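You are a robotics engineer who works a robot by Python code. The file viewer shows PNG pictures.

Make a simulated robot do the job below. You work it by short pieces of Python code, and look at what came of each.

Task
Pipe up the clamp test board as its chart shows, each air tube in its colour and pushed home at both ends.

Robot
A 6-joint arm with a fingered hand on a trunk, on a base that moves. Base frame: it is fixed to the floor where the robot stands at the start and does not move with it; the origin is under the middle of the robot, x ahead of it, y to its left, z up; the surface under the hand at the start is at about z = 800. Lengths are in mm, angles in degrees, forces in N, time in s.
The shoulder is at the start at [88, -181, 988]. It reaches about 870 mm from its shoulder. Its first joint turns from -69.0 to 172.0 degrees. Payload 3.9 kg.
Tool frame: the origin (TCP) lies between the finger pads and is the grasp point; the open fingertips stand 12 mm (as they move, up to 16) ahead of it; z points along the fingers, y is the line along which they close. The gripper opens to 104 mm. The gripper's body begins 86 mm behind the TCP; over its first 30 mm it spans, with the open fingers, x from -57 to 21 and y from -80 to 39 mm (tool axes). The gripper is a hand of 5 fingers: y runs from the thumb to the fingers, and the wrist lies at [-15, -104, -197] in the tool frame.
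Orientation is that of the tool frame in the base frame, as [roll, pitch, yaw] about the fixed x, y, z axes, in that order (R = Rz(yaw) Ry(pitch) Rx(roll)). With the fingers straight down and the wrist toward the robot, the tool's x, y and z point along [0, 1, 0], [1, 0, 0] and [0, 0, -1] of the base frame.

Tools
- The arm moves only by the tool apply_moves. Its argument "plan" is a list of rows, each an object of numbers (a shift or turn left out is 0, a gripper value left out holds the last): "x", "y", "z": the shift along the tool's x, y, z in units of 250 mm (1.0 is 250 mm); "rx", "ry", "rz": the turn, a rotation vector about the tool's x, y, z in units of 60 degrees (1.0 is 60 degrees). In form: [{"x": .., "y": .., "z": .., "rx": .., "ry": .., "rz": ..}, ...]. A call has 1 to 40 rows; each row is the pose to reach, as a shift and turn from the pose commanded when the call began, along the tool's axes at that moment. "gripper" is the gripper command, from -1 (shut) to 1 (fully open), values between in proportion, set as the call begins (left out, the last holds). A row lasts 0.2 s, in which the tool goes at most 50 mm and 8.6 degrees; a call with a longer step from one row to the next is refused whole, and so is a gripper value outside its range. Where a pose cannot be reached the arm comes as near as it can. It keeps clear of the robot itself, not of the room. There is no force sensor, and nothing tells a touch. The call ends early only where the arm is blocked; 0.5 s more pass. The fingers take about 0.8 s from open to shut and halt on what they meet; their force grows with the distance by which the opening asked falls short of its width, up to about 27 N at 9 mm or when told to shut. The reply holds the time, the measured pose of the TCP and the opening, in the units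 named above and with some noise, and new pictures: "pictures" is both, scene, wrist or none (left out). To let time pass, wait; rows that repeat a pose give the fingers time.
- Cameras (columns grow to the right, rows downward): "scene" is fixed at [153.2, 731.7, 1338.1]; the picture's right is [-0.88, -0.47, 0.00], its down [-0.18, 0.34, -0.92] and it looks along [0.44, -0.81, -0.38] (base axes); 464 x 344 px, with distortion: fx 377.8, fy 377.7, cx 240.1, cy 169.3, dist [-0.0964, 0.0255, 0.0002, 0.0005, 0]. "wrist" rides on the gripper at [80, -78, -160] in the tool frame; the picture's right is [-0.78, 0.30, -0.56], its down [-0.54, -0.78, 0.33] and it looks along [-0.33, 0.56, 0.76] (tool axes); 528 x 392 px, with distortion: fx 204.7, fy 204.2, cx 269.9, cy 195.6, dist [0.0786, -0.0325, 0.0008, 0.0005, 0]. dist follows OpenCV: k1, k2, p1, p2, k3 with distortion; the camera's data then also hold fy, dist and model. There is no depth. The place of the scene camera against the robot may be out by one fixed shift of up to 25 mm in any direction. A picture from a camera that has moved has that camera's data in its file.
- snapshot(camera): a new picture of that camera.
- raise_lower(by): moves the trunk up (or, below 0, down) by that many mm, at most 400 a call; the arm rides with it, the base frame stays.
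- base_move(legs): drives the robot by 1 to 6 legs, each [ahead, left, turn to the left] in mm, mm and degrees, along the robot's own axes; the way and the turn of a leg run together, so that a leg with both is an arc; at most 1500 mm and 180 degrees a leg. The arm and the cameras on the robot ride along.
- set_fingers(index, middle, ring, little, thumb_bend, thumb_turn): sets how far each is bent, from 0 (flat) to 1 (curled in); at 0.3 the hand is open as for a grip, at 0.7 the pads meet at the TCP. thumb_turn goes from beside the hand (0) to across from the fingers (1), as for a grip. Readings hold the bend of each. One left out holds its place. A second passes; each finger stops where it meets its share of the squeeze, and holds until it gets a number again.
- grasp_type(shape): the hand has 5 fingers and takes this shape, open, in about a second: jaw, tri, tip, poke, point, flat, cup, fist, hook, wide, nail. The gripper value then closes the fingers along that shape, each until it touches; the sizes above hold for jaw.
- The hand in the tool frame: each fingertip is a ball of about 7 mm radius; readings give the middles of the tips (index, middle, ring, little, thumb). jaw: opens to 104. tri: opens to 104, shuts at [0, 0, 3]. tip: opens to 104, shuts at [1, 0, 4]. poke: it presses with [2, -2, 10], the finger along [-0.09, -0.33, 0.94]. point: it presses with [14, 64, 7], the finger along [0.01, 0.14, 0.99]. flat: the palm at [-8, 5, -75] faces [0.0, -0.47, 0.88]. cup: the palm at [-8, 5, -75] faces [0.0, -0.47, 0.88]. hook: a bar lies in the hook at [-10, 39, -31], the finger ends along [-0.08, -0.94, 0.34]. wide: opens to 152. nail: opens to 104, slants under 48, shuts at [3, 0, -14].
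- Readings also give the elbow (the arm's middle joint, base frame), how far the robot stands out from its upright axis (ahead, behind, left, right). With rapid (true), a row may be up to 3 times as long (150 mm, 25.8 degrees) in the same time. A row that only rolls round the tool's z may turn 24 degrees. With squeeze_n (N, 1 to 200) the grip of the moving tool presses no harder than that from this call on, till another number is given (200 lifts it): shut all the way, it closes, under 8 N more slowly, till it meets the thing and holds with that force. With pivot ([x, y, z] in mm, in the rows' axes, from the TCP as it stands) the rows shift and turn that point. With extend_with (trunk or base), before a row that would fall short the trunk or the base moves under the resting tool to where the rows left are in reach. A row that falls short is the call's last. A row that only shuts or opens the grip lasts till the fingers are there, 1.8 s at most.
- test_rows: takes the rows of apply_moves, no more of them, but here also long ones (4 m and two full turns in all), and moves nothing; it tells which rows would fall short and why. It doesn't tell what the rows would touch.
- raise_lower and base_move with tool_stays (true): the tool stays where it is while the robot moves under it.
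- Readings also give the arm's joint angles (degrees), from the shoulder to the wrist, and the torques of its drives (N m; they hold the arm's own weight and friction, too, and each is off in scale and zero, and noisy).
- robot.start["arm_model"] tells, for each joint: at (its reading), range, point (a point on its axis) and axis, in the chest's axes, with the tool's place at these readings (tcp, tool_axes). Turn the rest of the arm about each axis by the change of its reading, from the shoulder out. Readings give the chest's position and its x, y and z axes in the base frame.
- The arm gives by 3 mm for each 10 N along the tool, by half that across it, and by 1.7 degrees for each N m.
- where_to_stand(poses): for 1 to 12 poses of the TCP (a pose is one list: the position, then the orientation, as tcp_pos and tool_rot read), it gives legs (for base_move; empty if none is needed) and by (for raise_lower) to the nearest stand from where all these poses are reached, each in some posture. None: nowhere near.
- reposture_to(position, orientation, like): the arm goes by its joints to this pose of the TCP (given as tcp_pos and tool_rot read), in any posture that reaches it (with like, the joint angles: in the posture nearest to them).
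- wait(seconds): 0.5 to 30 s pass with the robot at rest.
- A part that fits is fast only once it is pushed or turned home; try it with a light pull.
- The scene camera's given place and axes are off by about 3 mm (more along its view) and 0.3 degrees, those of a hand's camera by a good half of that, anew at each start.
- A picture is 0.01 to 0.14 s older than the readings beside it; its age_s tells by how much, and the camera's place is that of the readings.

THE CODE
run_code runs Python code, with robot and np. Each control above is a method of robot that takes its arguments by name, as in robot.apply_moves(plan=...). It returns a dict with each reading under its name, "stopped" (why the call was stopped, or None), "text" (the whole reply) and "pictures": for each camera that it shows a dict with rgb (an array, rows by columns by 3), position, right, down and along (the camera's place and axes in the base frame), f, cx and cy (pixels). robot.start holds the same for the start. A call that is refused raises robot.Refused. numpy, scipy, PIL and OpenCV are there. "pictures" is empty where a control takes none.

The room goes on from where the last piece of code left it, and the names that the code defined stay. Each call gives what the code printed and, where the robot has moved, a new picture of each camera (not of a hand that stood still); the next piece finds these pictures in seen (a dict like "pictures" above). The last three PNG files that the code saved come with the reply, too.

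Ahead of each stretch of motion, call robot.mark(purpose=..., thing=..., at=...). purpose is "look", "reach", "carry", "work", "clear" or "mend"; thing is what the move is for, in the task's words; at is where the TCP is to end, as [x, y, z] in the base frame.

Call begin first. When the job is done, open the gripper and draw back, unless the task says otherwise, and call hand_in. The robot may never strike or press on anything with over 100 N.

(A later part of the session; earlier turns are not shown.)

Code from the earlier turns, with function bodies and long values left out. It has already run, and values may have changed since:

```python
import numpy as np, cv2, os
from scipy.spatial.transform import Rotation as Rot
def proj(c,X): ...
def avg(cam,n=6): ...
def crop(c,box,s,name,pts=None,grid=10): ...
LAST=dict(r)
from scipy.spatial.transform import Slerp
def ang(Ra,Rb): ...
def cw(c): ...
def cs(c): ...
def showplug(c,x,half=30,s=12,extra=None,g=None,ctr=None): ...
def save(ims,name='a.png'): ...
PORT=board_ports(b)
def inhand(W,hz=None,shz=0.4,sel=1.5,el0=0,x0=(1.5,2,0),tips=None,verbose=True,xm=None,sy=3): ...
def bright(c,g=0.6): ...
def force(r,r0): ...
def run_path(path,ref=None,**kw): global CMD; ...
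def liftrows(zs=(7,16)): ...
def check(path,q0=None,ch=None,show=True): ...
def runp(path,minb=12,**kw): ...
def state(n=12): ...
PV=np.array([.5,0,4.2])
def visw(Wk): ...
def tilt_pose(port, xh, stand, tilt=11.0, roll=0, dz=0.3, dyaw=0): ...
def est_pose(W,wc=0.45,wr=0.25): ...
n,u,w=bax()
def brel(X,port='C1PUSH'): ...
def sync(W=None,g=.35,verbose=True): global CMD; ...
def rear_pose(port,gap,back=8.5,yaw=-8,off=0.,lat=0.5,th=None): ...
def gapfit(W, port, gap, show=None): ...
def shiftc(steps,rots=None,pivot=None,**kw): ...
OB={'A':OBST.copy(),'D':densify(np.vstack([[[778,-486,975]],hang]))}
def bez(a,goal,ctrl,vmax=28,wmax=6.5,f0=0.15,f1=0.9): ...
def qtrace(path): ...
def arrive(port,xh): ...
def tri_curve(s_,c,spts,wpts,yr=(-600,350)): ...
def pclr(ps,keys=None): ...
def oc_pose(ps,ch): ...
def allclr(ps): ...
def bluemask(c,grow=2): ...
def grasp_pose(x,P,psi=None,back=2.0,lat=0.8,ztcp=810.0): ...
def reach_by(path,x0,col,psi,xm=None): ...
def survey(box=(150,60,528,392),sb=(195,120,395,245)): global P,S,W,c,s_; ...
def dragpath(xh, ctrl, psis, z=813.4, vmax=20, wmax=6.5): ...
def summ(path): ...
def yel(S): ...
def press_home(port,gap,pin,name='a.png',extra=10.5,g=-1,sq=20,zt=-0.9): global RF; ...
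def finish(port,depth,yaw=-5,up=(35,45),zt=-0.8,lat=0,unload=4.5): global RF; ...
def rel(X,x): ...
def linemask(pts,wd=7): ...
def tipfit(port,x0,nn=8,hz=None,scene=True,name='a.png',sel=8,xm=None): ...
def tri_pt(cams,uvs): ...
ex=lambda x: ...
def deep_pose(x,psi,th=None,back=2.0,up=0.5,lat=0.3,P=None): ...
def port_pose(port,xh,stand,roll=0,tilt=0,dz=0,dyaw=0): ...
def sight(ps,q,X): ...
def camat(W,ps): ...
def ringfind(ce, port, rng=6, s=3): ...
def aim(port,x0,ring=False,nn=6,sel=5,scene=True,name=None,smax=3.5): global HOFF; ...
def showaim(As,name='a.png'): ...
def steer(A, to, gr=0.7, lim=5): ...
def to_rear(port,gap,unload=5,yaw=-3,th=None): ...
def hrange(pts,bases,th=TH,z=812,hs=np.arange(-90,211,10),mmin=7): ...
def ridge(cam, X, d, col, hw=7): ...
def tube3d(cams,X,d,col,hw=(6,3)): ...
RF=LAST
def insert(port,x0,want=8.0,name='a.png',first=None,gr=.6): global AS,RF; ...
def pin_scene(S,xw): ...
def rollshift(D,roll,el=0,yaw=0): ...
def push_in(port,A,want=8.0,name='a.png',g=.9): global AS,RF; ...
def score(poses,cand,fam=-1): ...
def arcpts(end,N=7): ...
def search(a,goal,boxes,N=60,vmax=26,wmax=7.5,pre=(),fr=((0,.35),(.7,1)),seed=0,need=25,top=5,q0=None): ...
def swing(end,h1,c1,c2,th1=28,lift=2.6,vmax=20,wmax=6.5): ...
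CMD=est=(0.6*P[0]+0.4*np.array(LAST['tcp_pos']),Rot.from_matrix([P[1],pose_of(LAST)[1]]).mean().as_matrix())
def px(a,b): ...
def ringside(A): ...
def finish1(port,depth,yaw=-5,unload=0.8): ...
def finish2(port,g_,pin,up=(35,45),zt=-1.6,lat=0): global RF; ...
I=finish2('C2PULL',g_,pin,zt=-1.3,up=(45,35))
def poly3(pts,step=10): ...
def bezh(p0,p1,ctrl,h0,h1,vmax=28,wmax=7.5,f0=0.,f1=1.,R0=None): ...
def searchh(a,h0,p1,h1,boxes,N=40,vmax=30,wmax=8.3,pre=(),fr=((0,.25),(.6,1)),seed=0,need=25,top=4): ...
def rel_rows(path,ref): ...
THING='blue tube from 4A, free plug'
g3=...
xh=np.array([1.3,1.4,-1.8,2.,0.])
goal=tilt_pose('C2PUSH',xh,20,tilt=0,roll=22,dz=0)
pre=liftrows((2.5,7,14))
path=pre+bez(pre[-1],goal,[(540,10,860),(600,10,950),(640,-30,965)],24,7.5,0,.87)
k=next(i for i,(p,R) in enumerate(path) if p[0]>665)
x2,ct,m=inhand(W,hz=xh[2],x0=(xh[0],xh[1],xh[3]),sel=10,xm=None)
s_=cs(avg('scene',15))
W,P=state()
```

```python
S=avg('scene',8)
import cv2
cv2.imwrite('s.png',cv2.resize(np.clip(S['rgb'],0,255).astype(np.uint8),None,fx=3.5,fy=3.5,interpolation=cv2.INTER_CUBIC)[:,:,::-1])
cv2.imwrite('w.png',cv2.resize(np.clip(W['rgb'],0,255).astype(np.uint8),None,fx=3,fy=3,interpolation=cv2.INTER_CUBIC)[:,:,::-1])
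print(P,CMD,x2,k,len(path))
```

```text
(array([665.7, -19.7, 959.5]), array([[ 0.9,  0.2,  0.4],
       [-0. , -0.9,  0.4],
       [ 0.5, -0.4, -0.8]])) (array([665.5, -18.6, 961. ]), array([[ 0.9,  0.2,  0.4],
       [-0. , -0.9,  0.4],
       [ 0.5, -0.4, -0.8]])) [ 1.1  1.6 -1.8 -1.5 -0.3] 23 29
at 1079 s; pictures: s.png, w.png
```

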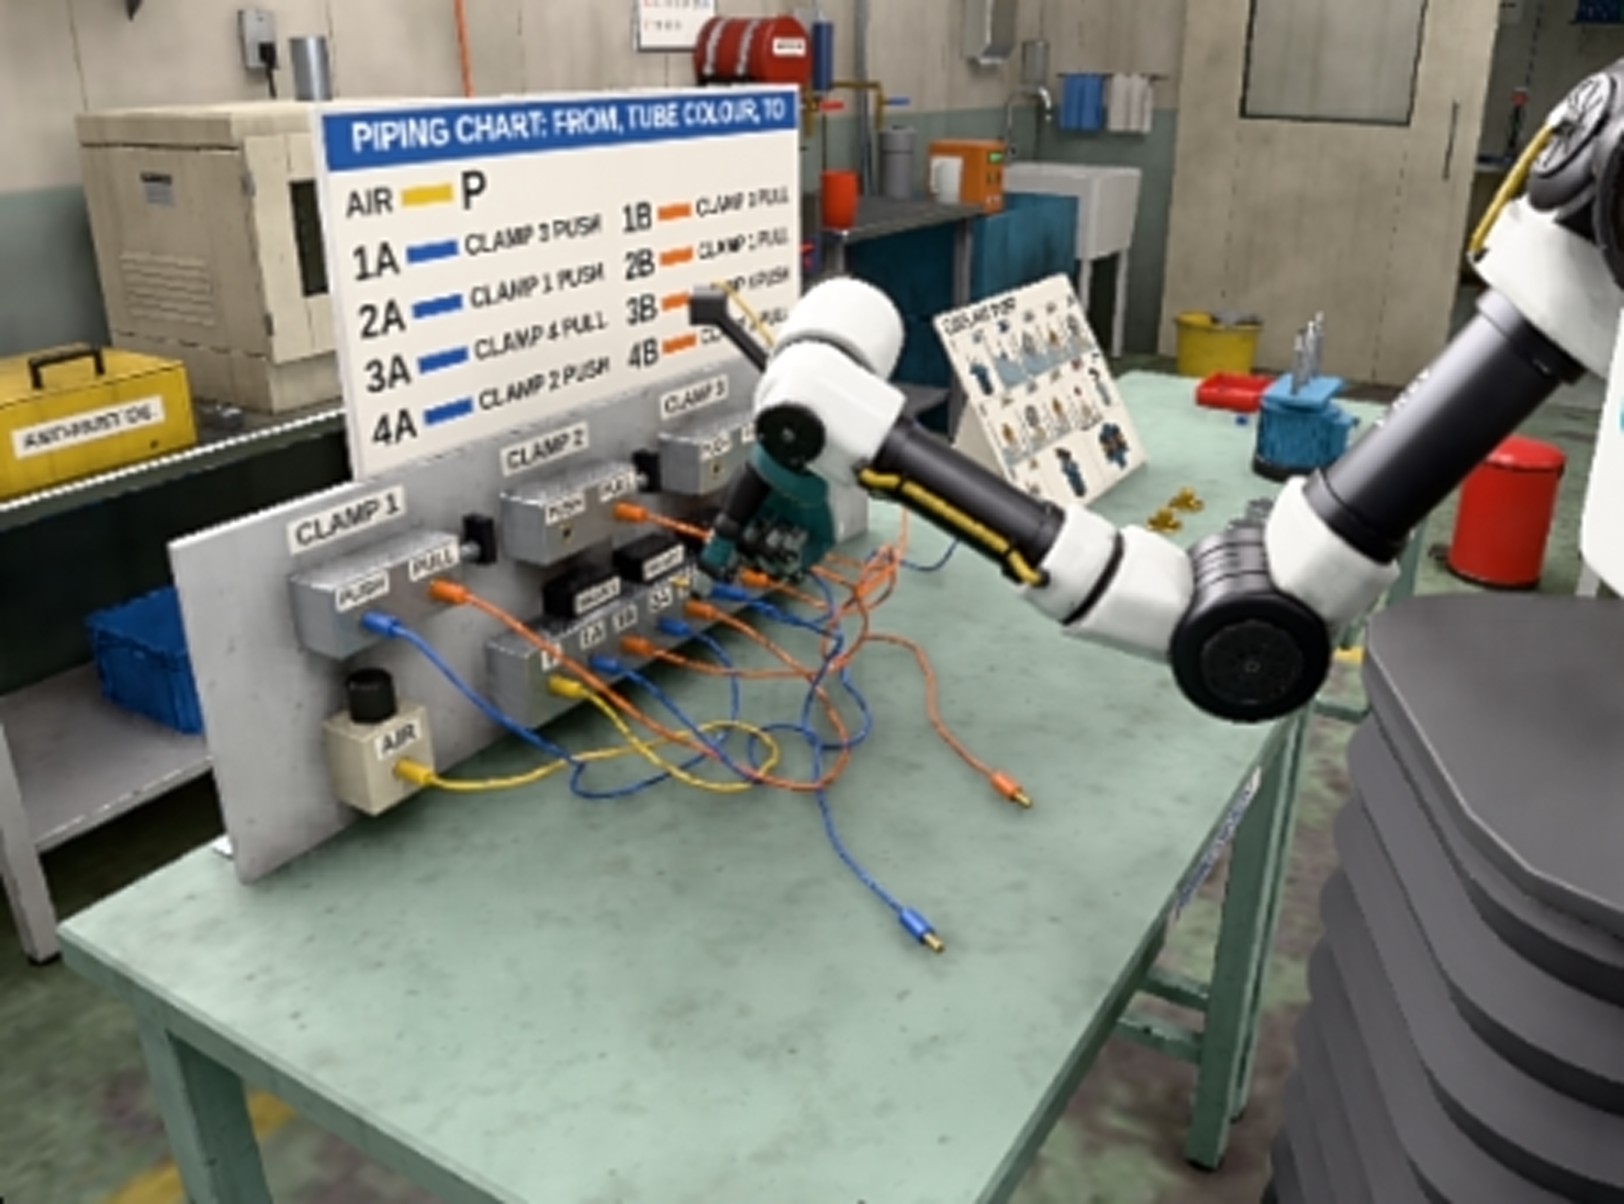

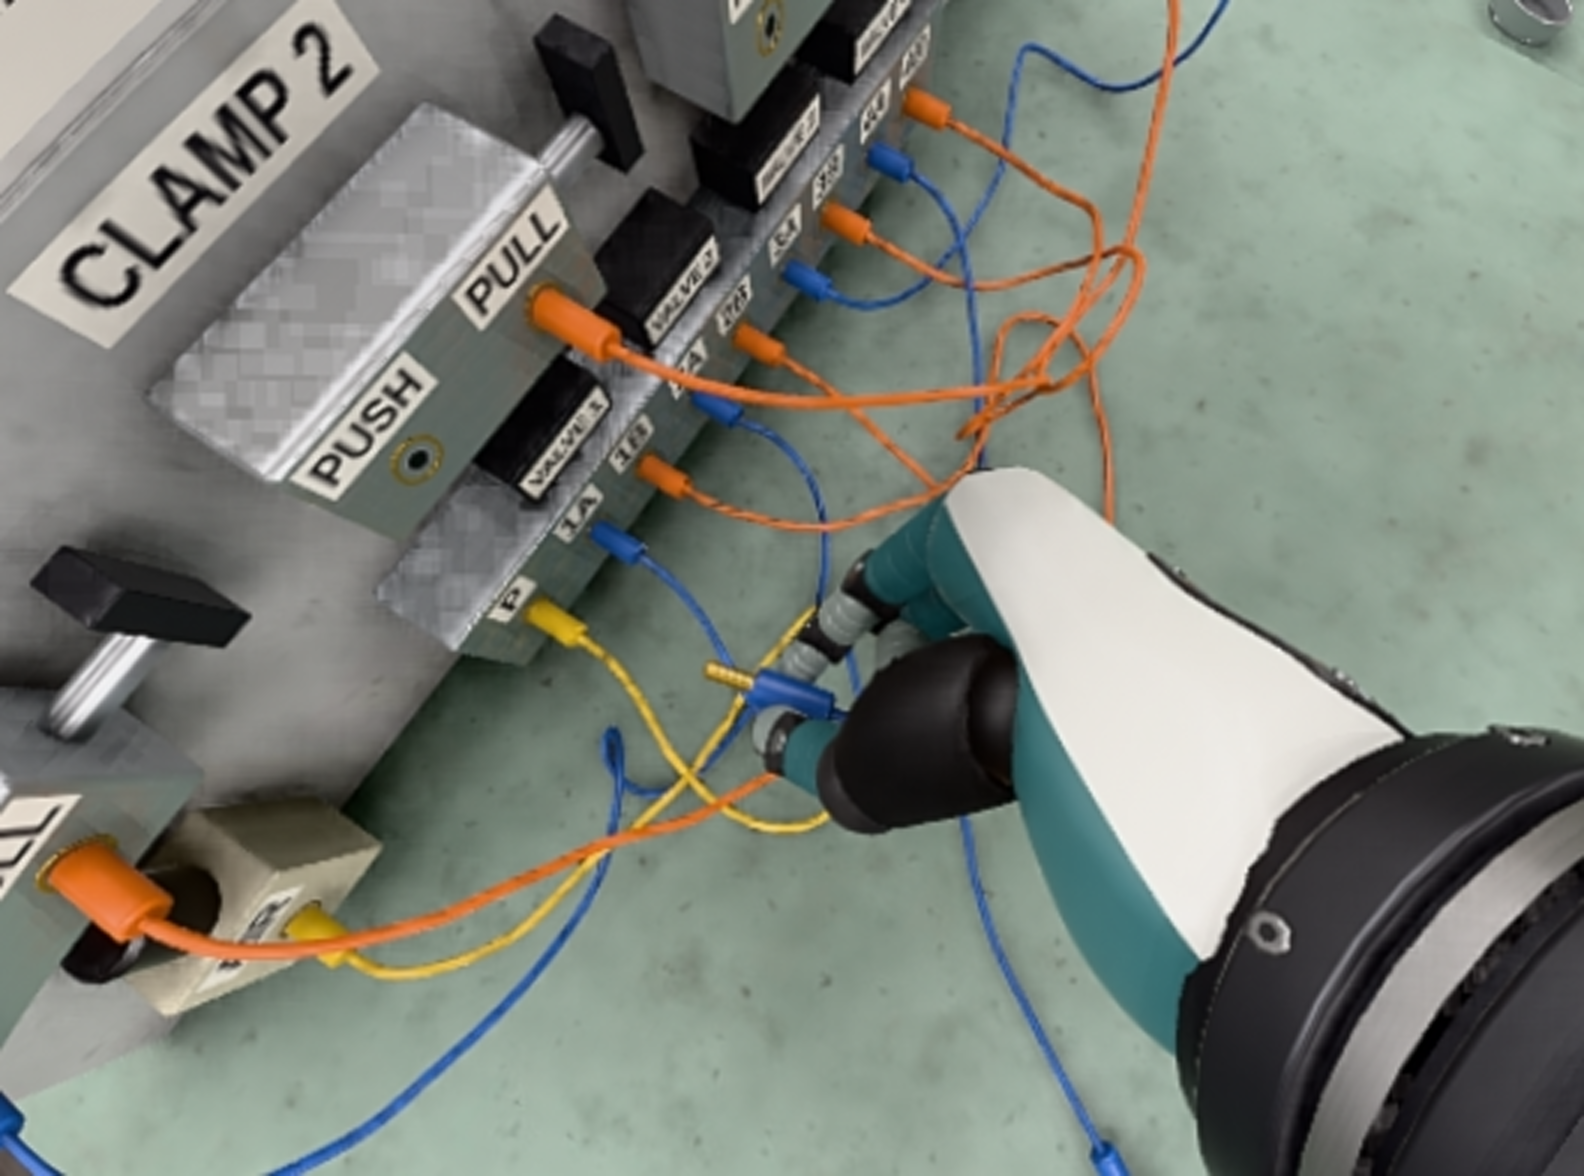

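```python
goal=tilt_pose('C2PUSH',x2,20,tilt=0,roll=22,dz=0)
print(goal[0],ang(goal[1],CMD[1]),[p[0].round(0) for p in path[k+1:]])
print(allclr(goal))
g2=tilt_pose('C2PUSH',x2,-9,tilt=0,roll=22,dz=0);print(allclr(g2))
mid=(CMD[0]+goal[0])/2
pth=bez(CMD,goal,[goal[0]-45*n],vmax=22,f0=0,f1=.7)
print(len(pth),summ(pth))
```

```text
[753.  -24.1 975.9] 11.723214961160501 [array([682., -21., 966.]), array([703., -23., 970.]), array([726., -24., 973.]), array([744., -24., 975.]), array([753., -24., 976.])]
([45.0, 9.0, 0.0, 67.0, -17.0, -93.0, 118.0], 'mg 22 sv 95 board 39 table 157', {3: (17, [751.0, -89.0, 972.0])})
([50.0, 10.0, 0.0, 55.0, -17.0, -88.0, 119.0], 'mg 27 sv 80 board 10 table 157', {2: (17, [780.0, -87.0, 975.0]), 3: (10, [770.0, -86.0, 976.0])})
rows 6 ikerr 0.0 margin 16 sv 95 dq 7 board 39 table 146 q end [ 45.   9.   0.  67. -17. -93. 118.]
obst 17.0 pin 63
6 True
at 1079 s; pictures: none, as the robot has not moved
```

```python
robot.mark(purpose='carry',thing=THING+' to CLAMP 2 PUSH',at=goal[0].round(0).tolist())
r=runp(pth,minb=8,gripper=-1,squeeze_n=10)
A=aim('C2PUSH',x2,ring=True,sel=8,nn=10);showaim([A]);print(ringside(A))
```

```text
rows 6 ikerr 0.0 margin 16 sv 95 dq 7 board 39 table 146 q end [ 45.   9.   0.  67. -17. -93. 118.]
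t 1080.5 tcp [755.5, -23.7, 972.2] rot [-155.2, -26.2, -12.4] open 9.2 stopped None
  q [44.6, 8.9, 0.0, 66.7, -17.0, -93.4, 118.2] base [25.8, 103.4, 21.9] trunk [-384.0, 73.0]
  bend [0.67, 1.0, 1.0, 1.0, 0.67, 1.0] tips [[0.9, 11.3, 4.1], [-8.1, -2.0, -58.0], [-25.4, -3.6, -65.4], [-36.7, -5.0, -71.3], [0.2, -10.7, 2.9]]
ring [-0.1  1.4] 0.44 0.75 hand off [-0.4  0.1 -0.1]
in hand [ 1.3  0.  -1.8  3.   2.4] e 9.9 tip [-18.8   0.8  -1.7] yaw 3.4 el 3.9 visw 9.5 centre [-0.7 -3.5]
pin above fit -0.0 mm (contrast 31)
   with scene: tip [-18.8   0.8  -1.7] yaw 3.4 el 3.8
ring edges -8.5 9.0 peak 20
0.25
at 1081 s; pictures: scene, wrist, a.png
```

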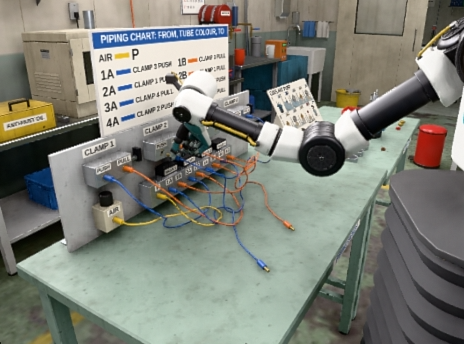

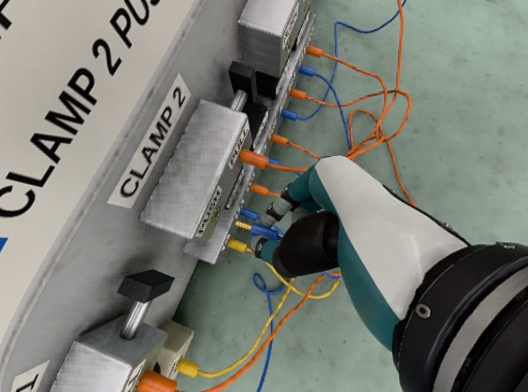

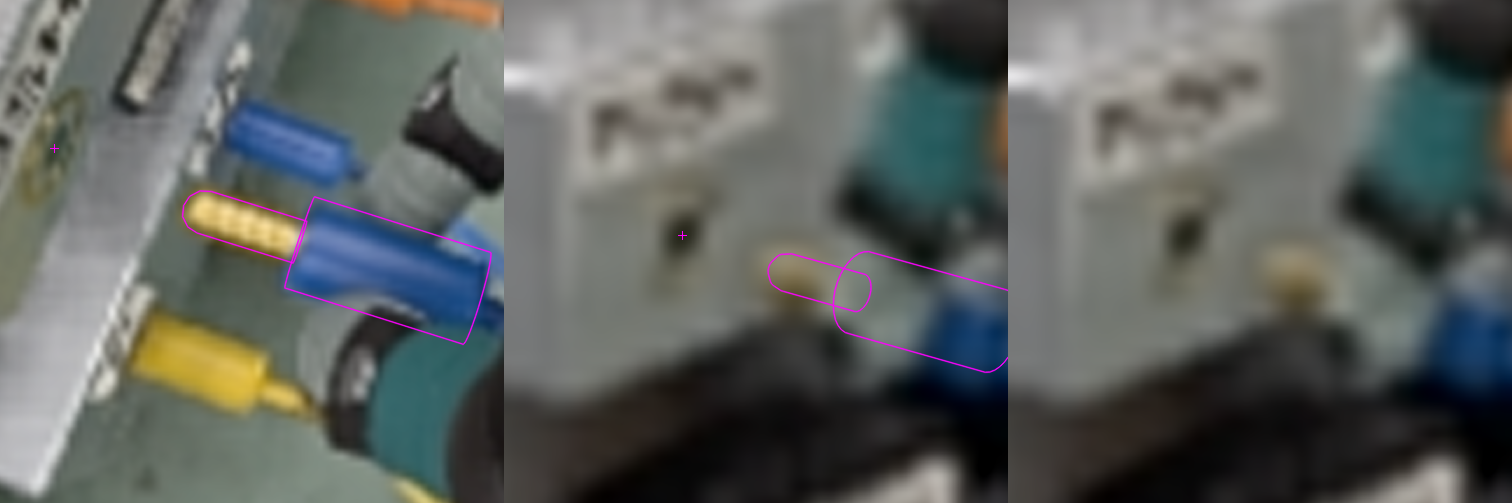

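```python
robot.mark(purpose='carry',thing=THING+' to CLAMP 2 PUSH',at=(CMD[0]+14*n).round(0).tolist())
r=steer(A,-4.5,gr=.6);A2=aim('C2PUSH',A['x'],ring=True,nn=12);showaim([A,A2]);print(ringside(A2),r['tcp_pos'],CMD[0])
```

```text
ring [ 1.  -1.3] 0.30 0.70 hand off [ 0.2 -1.   0.1]
in hand [ 1.4  0.6 -1.8  2.4  4.8] e 10.7 tip [-4.3 -1.4  1.5] yaw -0.0 el 3.7 visw 9.6 centre [-1.4 -0.1]
pin above fit -1.5 mm (contrast 17)
   with scene: tip [-4.3 -1.5  0.3] yaw -0.1 el 2.1
ring edges -8.5 7.5 peak 10
-0.5 [768.7, -23.9, 975.4] [767.3 -24.7 978.8]
at 1081 s; pictures: scene, wrist, a.png
```

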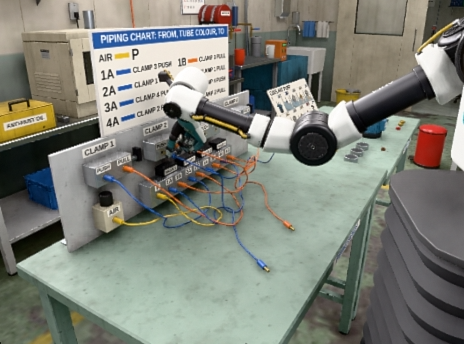

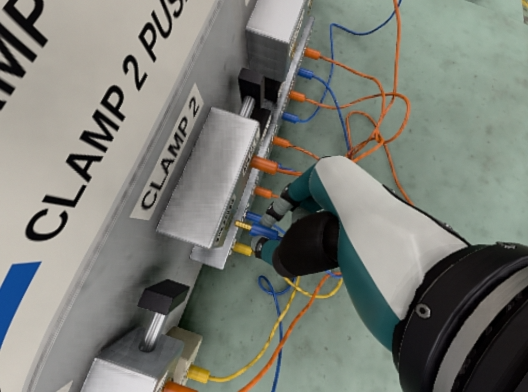

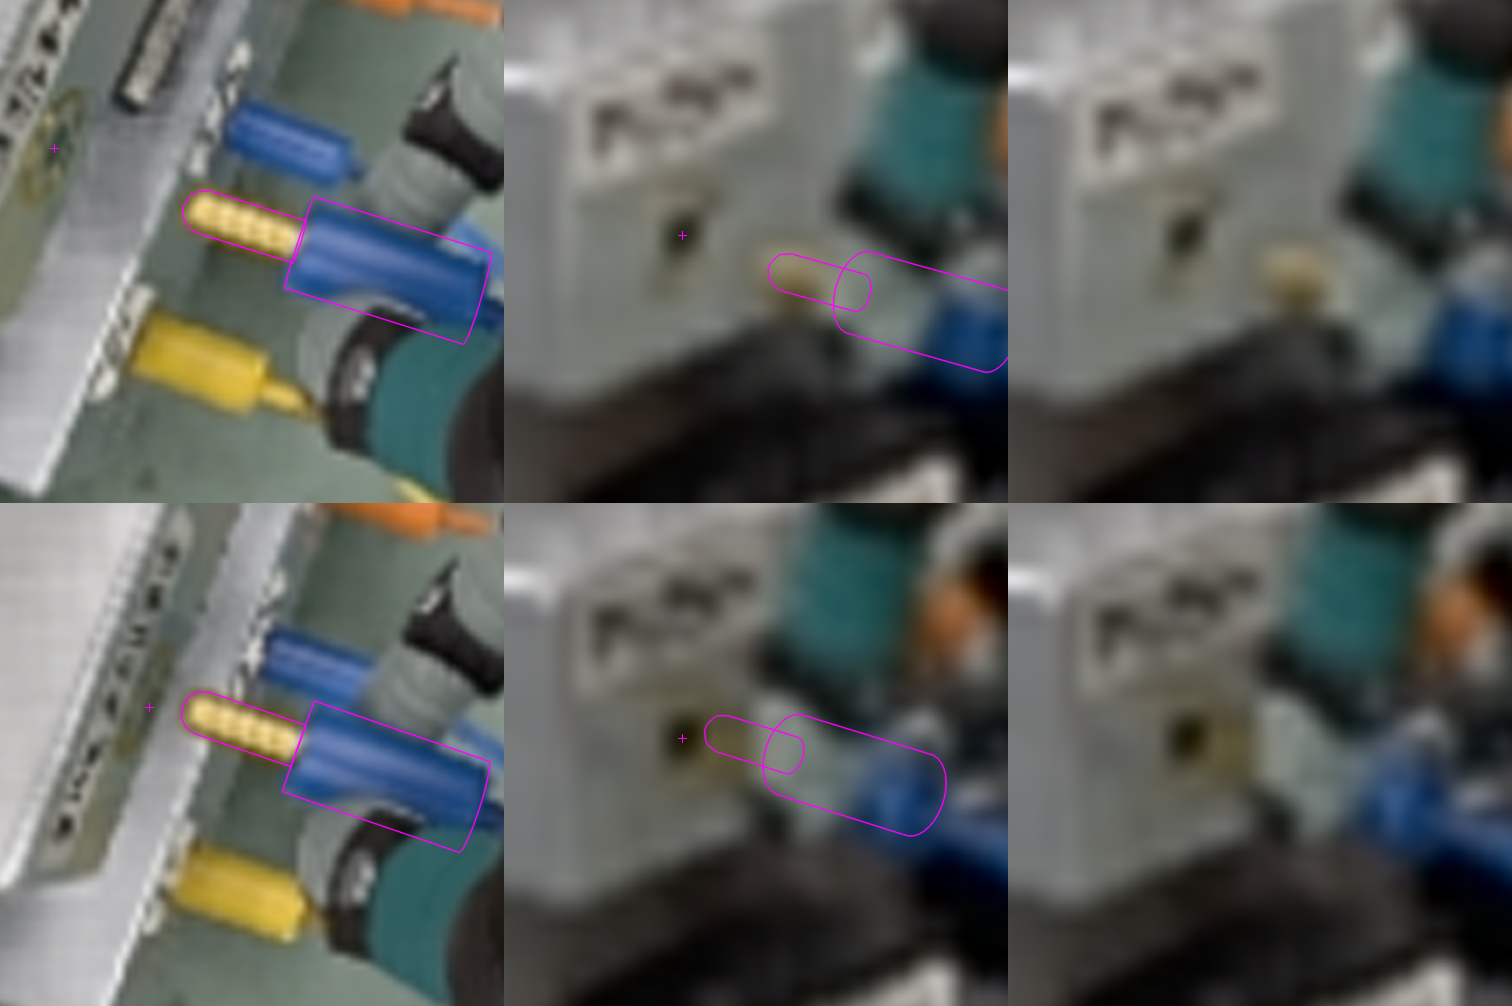

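```python
As=[]
for i in range(3):
    B_=aim('C2PUSH',A2['x'],ring=False,nn=20);As.append(B_);print(ringside(B_))
HOFF=np.zeros(3);B_=aim('C2PUSH',A2['x'],ring=False,nn=40);print(ringside(B_))
ce=B_['ce'];P0=PORT['C2PUSH'];pts=proj(ce,[P0+a*u for a in (-8.5,0,8.5)]+[P0-a*n for a in (2,4,6,8)])
f=ce['rgb'].astype(float);Y=np.clip(((f[...,0]+f[...,1])/2-f[...,2])*5,0,255).astype(np.uint8)
c2=dict(ce);c2['rgb']=np.dstack([Y]*3)
save([crop(bright(ce,.7),(214,204,254,244),20,None,pts,0),crop(c2,(214,204,254,244),20,None,pts,0)],'a.png')
```

```text
in hand [ 1.4  0.5 -1.8  2.7  5.1] e 10.9 tip [-4.3 -1.4  1.7] yaw 0.1 el 4.0 visw 9.6 centre [-1.5 -0.1]
pin above fit -1.7 mm (contrast 16)
   with scene: tip [-4.3 -1.5  0.3] yaw 0.1 el 2.4
ring edges -8.5 7.5 peak 10
-0.5
in hand [ 1.4  0.5 -1.8  2.7  5.1] e 10.8 tip [-4.3 -1.4  1.7] yaw 0.1 el 4.0 visw 9.6 centre [-1.5 -0.1]
pin above fit -1.7 mm (contrast 16)
   with scene: tip [-4.3 -1.5  0.3] yaw 0.1 el 2.3
ring edges -8.5 7.5 peak 10
-0.5
in hand [ 1.4  0.5 -1.8  2.7  5.1] e 10.7 tip [-4.3 -1.4  1.7] yaw 0.1 el 4.0 visw 9.5 centre [-1.5 -0.1]
pin above fit -1.7 mm (contrast 16)
   with scene: tip [-4.3 -1.5  0.3] yaw 0.1 el 2.3
ring edges -8.5 7.5 peak 10
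-0.5
in hand [ 1.4  0.5 -1.8  2.7  5.1] e 10.8 tip [-4.6 -0.4  1.6] yaw 0.1 el 4.0 visw 9.5 centre [-0.5 -0.2]
pin above fit -1.3 mm (contrast 17)
   with scene: tip [-4.6 -0.5  0.6] yaw 0.1 el 2.7
ring edges -7.5 8.5 peak 11
0.5
at 1081 s; pictures: a.png
```

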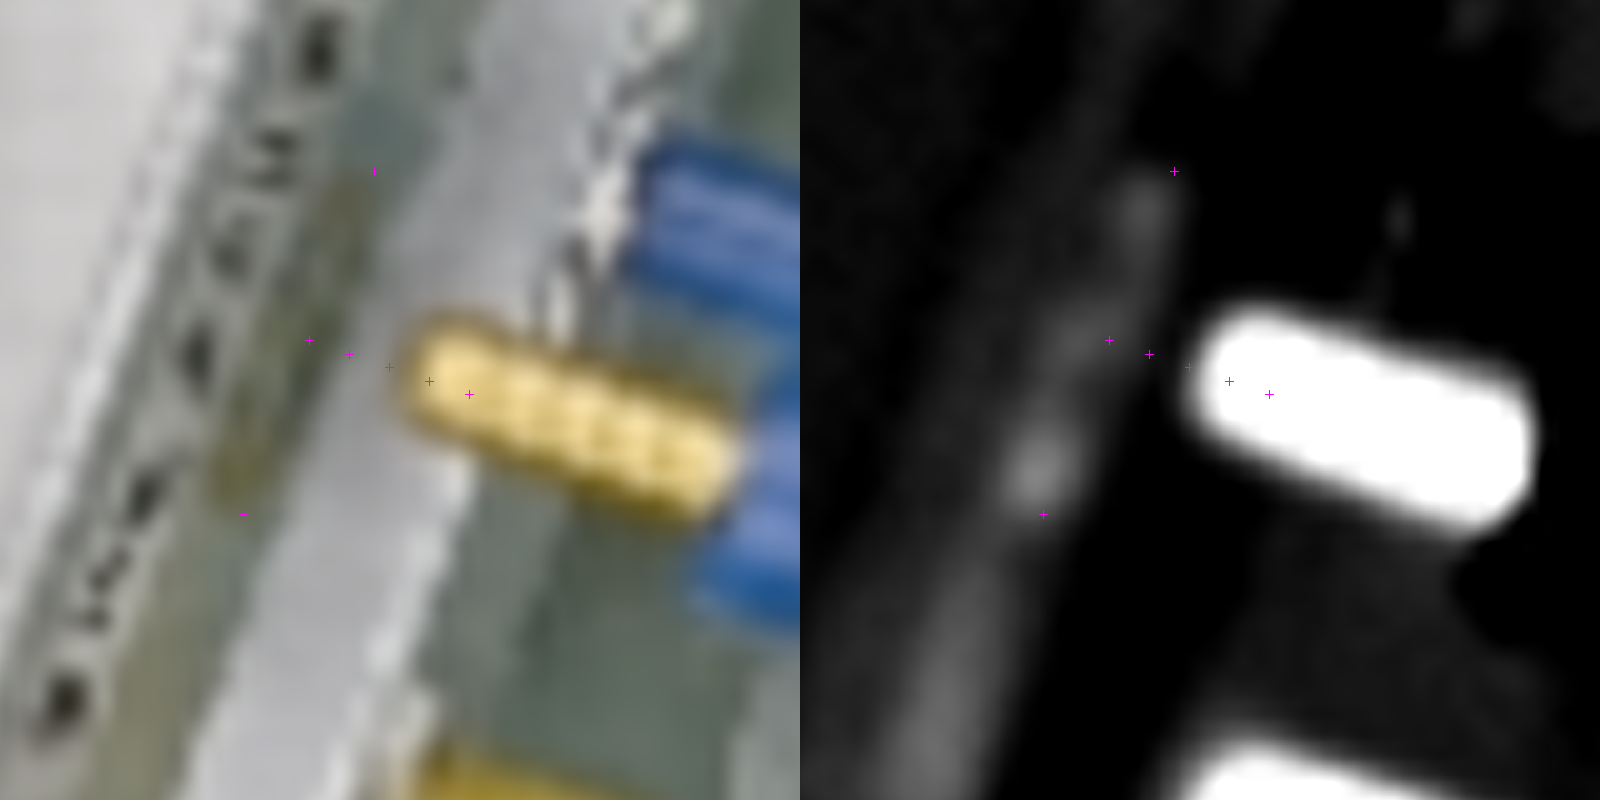

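```python
B_['o']=np.array([-4.5,-0.65,0.5]);HOFF=np.array([0.1,-0.25,0])
A=push_in('C2PUSH',B_)
```

```text
in hand [ 1.2  1.2 -1.8  1.4  8.2] e 8.6 tip [ 2.4 -0.4  2.1] yaw -2.2 el 6.4 visw 9.4 centre [ 0.6 -0.8]
F [ 0.3  0.  -0.4]
in hand [ 0.5  1.3 -1.8  3.1  6.8] e 8.5 tip [ 5.3 -0.6  3.6] yaw -0.1 el 5.7 visw 9.7 centre [-0.6  1. ]
F [2.5 0.2 0.6] [0.9, 11.3, 4.1] [-1.4, -10.6, 2.9]
in hand [-0.5  1.  -1.8  3.1  6.3] e 9.2 tip [ 6.6 -0.4  2.9] yaw 0.0 el 5.1 visw 9.5 centre [-0.4  0.6]
F [ 7.8  0.6 -0.9] [0.9, 11.3, 4.1] [-1.4, -10.6, 2.9]
at 1084 s; pictures: scene, wrist, a.png
```

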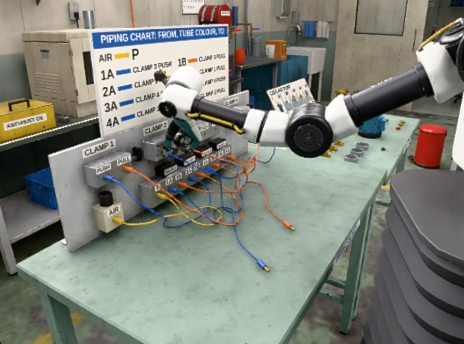

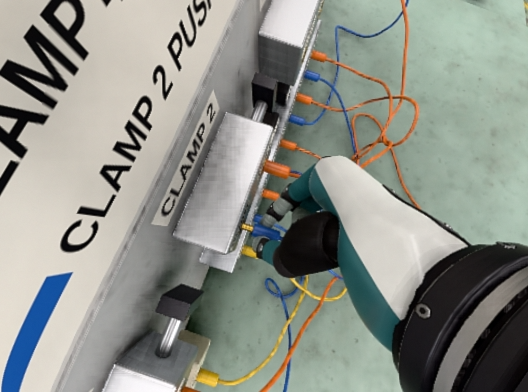

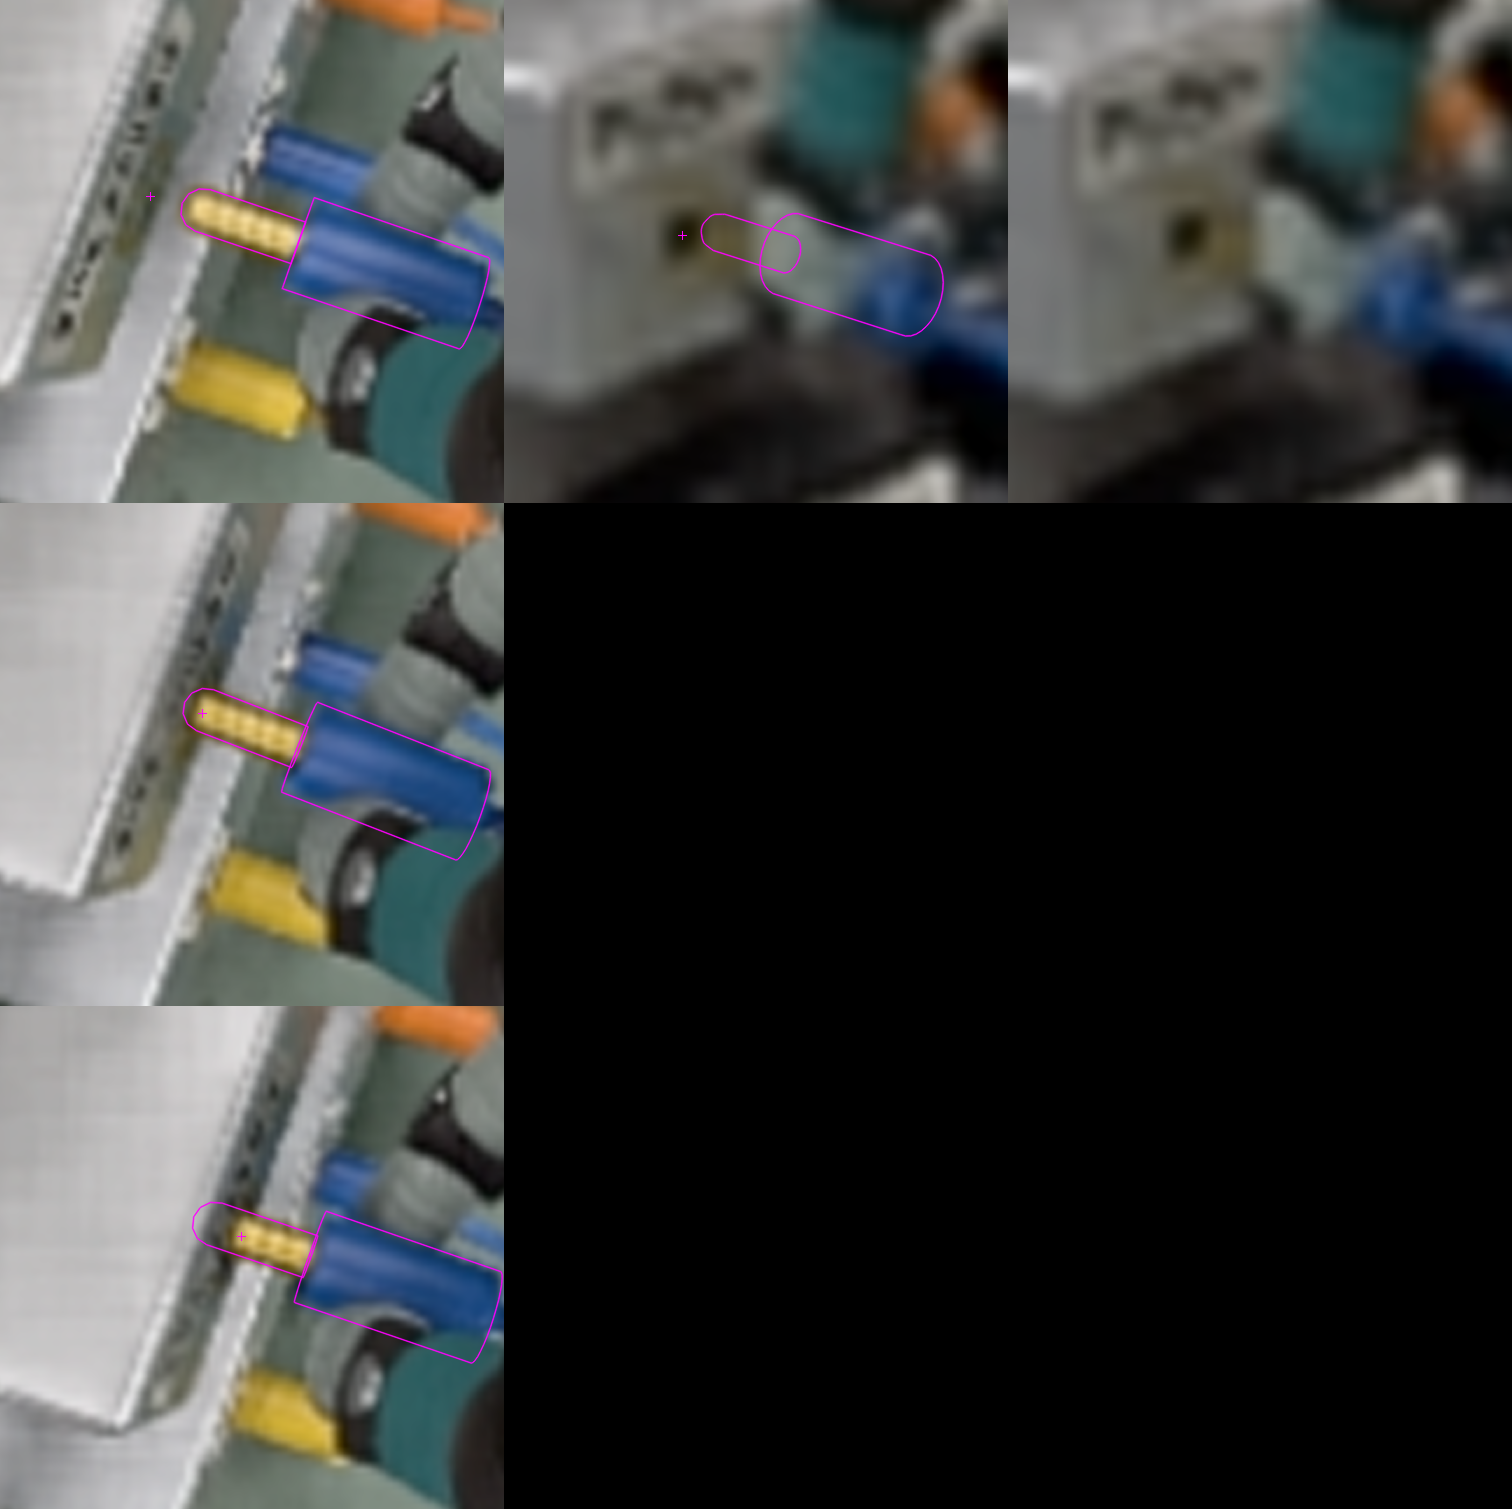

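```python
S=cs(avg('scene',40));P0=PORT['C2PUSH'];p_=proj(S,[P0-22*n])[0]
im=crop(bright(S,.8),(p_[0]-14,p_[1]-12,p_[0]+14,p_[1]+12),28,None,proj(S,[P0-k*n for k in (0,10,22,34.5,45)]),0)
W,P=state(20)
save([im,crop(bright(cw(W),.8),(216,196,286,262),10,None,None,0)],'a.png');print(P[0],CMD[0],LAST['tcp_pos'])
```

```text
[779.6 -25.2 975.5] [783.3 -24.6 979.5] [781.5, -25.1, 975.6]
at 1084 s; pictures: a.png
```

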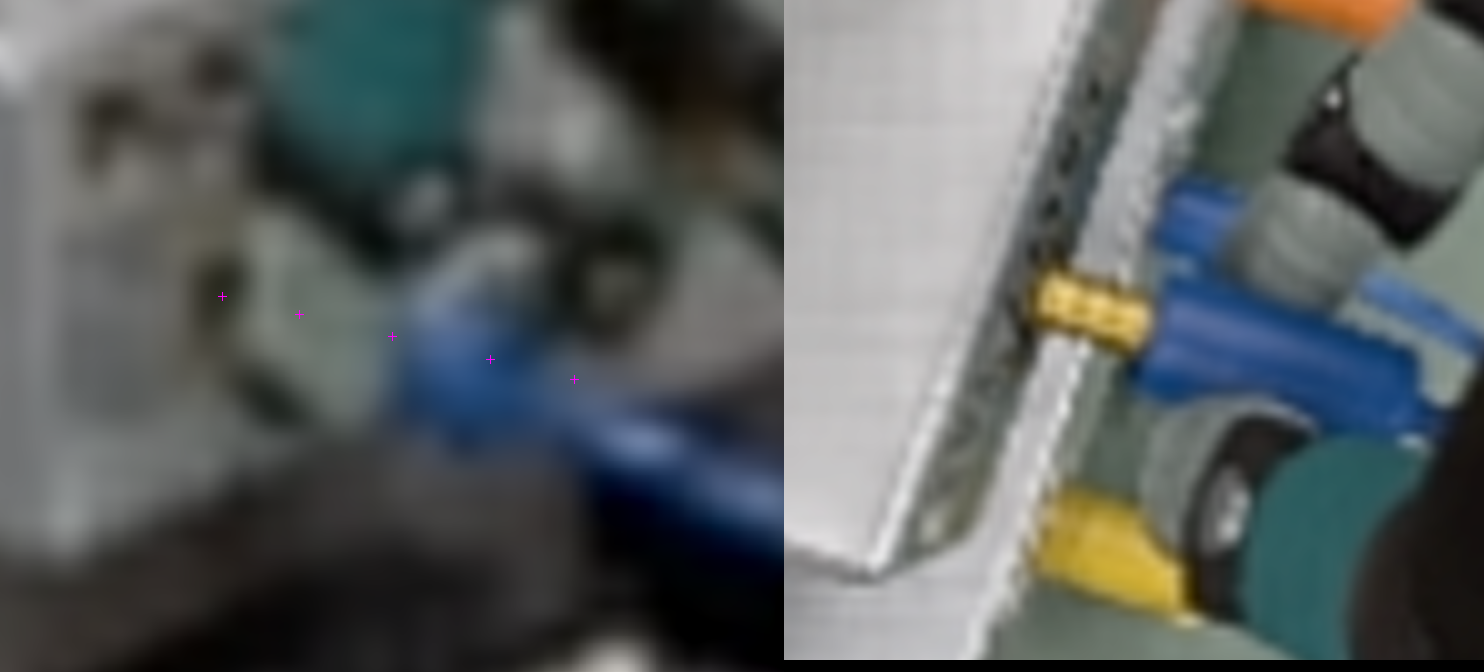

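```python
robot.mark(purpose='work',thing='push the plug into port C2PUSH',at=(CMD[0]+2*n).round(0).tolist())
r=shiftc([(-2,.3,.8),(-2,.6,1.6),(0,.7,1.6),(2,.8,1.6)]);A=aim('C2PUSH',A['x'],scene=False,sel=3);print(force(r,RF),r['fingertips'][0],r['fingertips'][4]);showaim([A])
```

```text
in hand [ 0.5  1.1 -1.8  1.3  7.2] e 7.5 tip [10.9  0.   4.6] yaw -1.9 el 5.4 visw 9.7 centre [0.9 2.1]
[5.  0.7 0.2] [0.9, 11.3, 4.1] [0.3, -11.5, 3.4]
at 1085 s; pictures: scene, wrist, a.png
```

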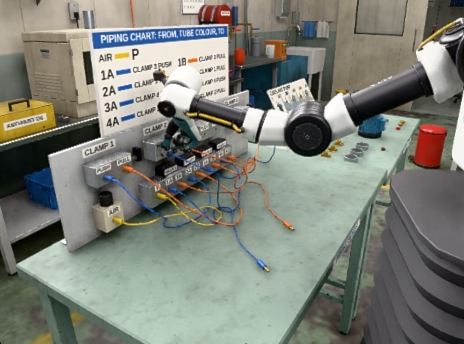

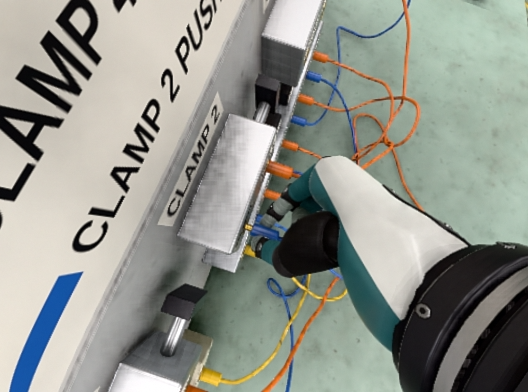

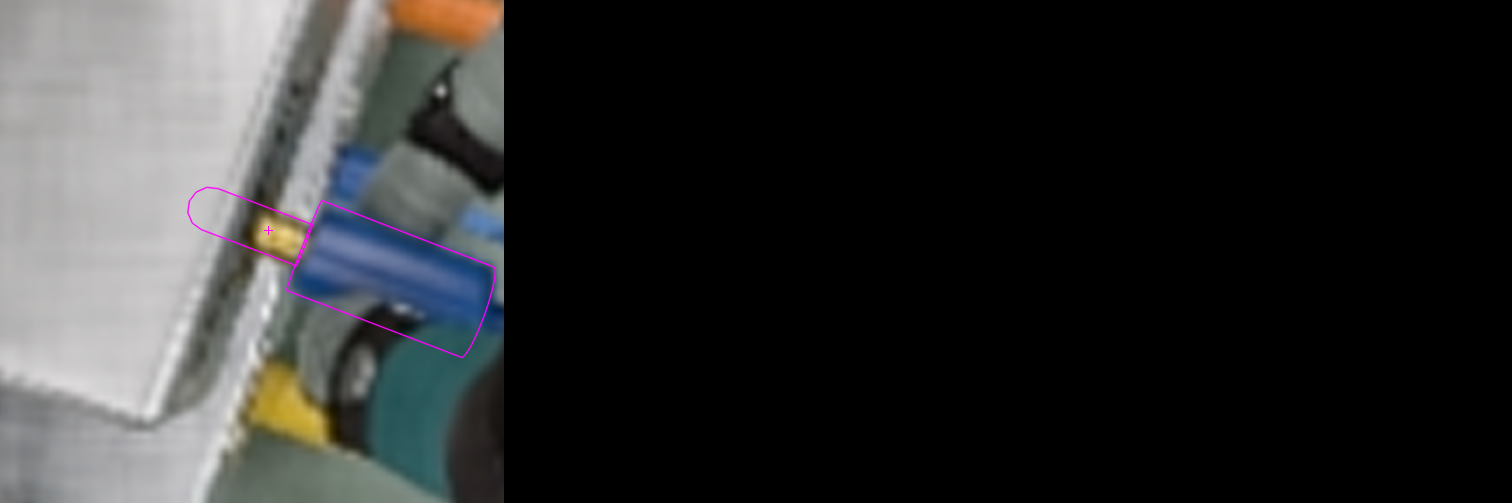

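```python
sync(A['W'],g=.8)
g_,pin=finish1('C2PUSH',10.9)
```

```text
measured - commanded [-1.2  0.1 -4.1]
rows 5 ikerr 0.0 margin 25 sv 61 dq 11 board 9 table 168 q end [ 54.   2.   0.  41. -44. -90. 125.]
Traceback (most recent call last):
  File "code580", line 2, in <module>
    g_,pin=finish1('C2PUSH',10.9)
           ~~~~~~~^^^^^^^^^^^^^^^
  File "code552", line 3, in finish1
    g_,pin,W=to_rear(port,16.4-depth,unload=unload,yaw=yaw);S=cs(avg('scene',40));ps=est_pose(W,.5,.5)
             ~~~~~~~^^^^^^^^^^^^^^^^^^^^^^^^^^^^^^^^^^^^^^^
  File "code440", line 7, in to_rear
    r=run_path(path,gripper=-0.62)
  File "code66", line 6, in run_path
    r=upd(robot.apply_moves(plan=rel_rows(path,ref),**kw))
          ~~~~~~~~~~~~~~~~~^^^^^^^^^^^^^^^^^^^^^^^^^^^^^^
Refused: row 3 steps farther than a row can; nothing moved
at 1085 s; pictures: scene, wrist
```

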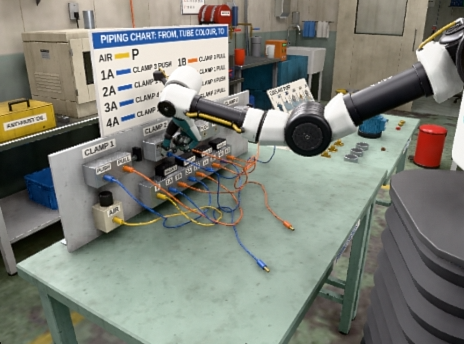

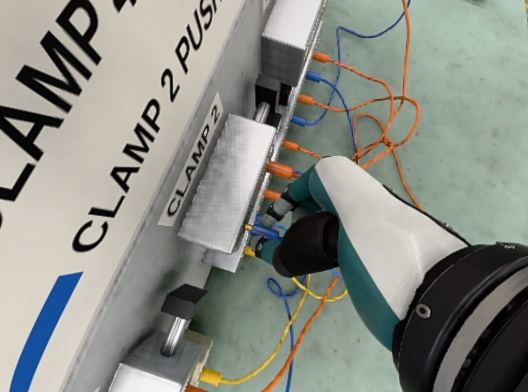

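```python
def to_rear(port,gap,unload=5,yaw=-3,th=None):
    a=CMD;g=rear_pose(port,gap,yaw=yaw,off=0.2,th=th);a2=(a[0]-unload*n-.15*unload*u,a[1])
    r=run_path([(a[0]*.5+a2[0]*.5,a[1]),a2]) if unload>3 else None
    sl=Slerp([0,1],Rot.from_matrix([a2[1],g[1]]));an=ang(a2[1],g[1]);m=3 if an<20 else max(4,int(np.ceil(an/7.5)));fs=(.4,.8,1) if m==3 else np.linspace(0,1,m+1)[1:]
    pa,pg=a2[0]+a2[1]@PV,g[0]+g[1]@PV
    path=[a2,a2]+[(pa+(pg-pa)*min(1,f*(1 if m==3 else 1.4))-sl(f).as_matrix()@PV,sl(f).as_matrix()) for f in fs];check(path)
    r=run_path(path,gripper=-0.62)
    W,P=state(8);ps=est_pose(W,.5,.5);gp_=gapfit(W,port,gap);return gp_,brel(ps[0]+ps[1]@PV,port),W
print(allclr(rear_pose('C2PUSH',5.5,yaw=-5)),allclr(rear_pose('C2PUSH',-2,yaw=-5)))
g_,pin=finish1('C2PUSH',10.9)
```

```text
([54.0, 2.0, 0.0, 41.0, -44.0, -90.0, 125.0], 'mg 25 sv 61 board 30 table 167', {}) ([56.0, 2.0, 0.0, 37.0, -44.0, -89.0, 126.0], 'mg 25 sv 55 board 22 table 167', {})
rows 6 ikerr 0.0 margin 24 sv 61 dq 7 board 9 table 168 q end [ 54.   2.   0.  41. -44. -90. 125.]
gap 5.7 left -0.2 yaw -3.9 pinch [-36.9  -1.1  -0.1]
at 1088 s; pictures: scene, wrist, a.png
```

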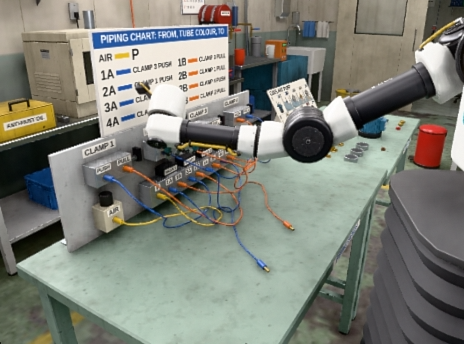

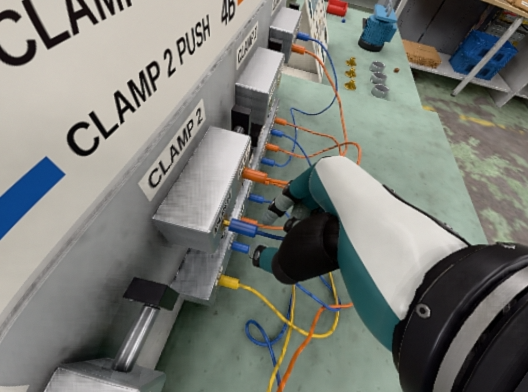

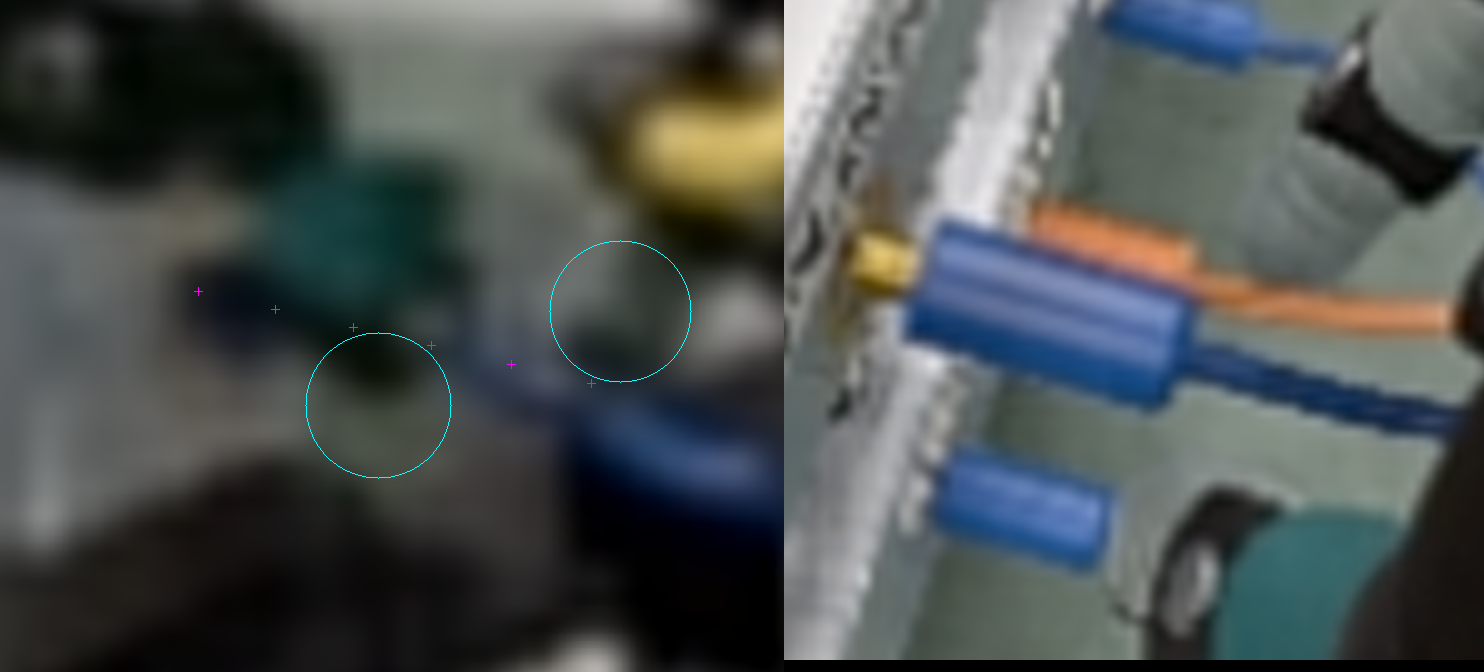

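```python
I=finish2('C2PUSH',g_,pin,zt=-1.9,up=(45,35))
```

```text
[0.9, 6.7, 4.7] [0.0, -8.0, 3.8]
F [19.3  3.8 -0.6] [1.3, 5.9, 5.1] [-0.4, -7.6, 3.1]
gap 0.6 left 1.7 yaw -3.9 pinch [-30.3   0.8  -0.5]
pull F [-4.6  1.5 -1.5] [0.7, 5.7, 4.7] [-0.4, -7.6, 3.1]
gap 1.6 left 1.0 yaw -5.6 pinch [-35.8  -0.4  -1. ]
pnp: too few []
front (in,left,up) [ 0.1  2.  -0. ] yaw -0.5 el 2.8 e 7.0 | centre in level frame [ 73.3   6.1 -36. ]
measured - commanded [-0.   1.5  0.2]
at 1095 s; pictures: scene, wrist, a.png, b.png
```

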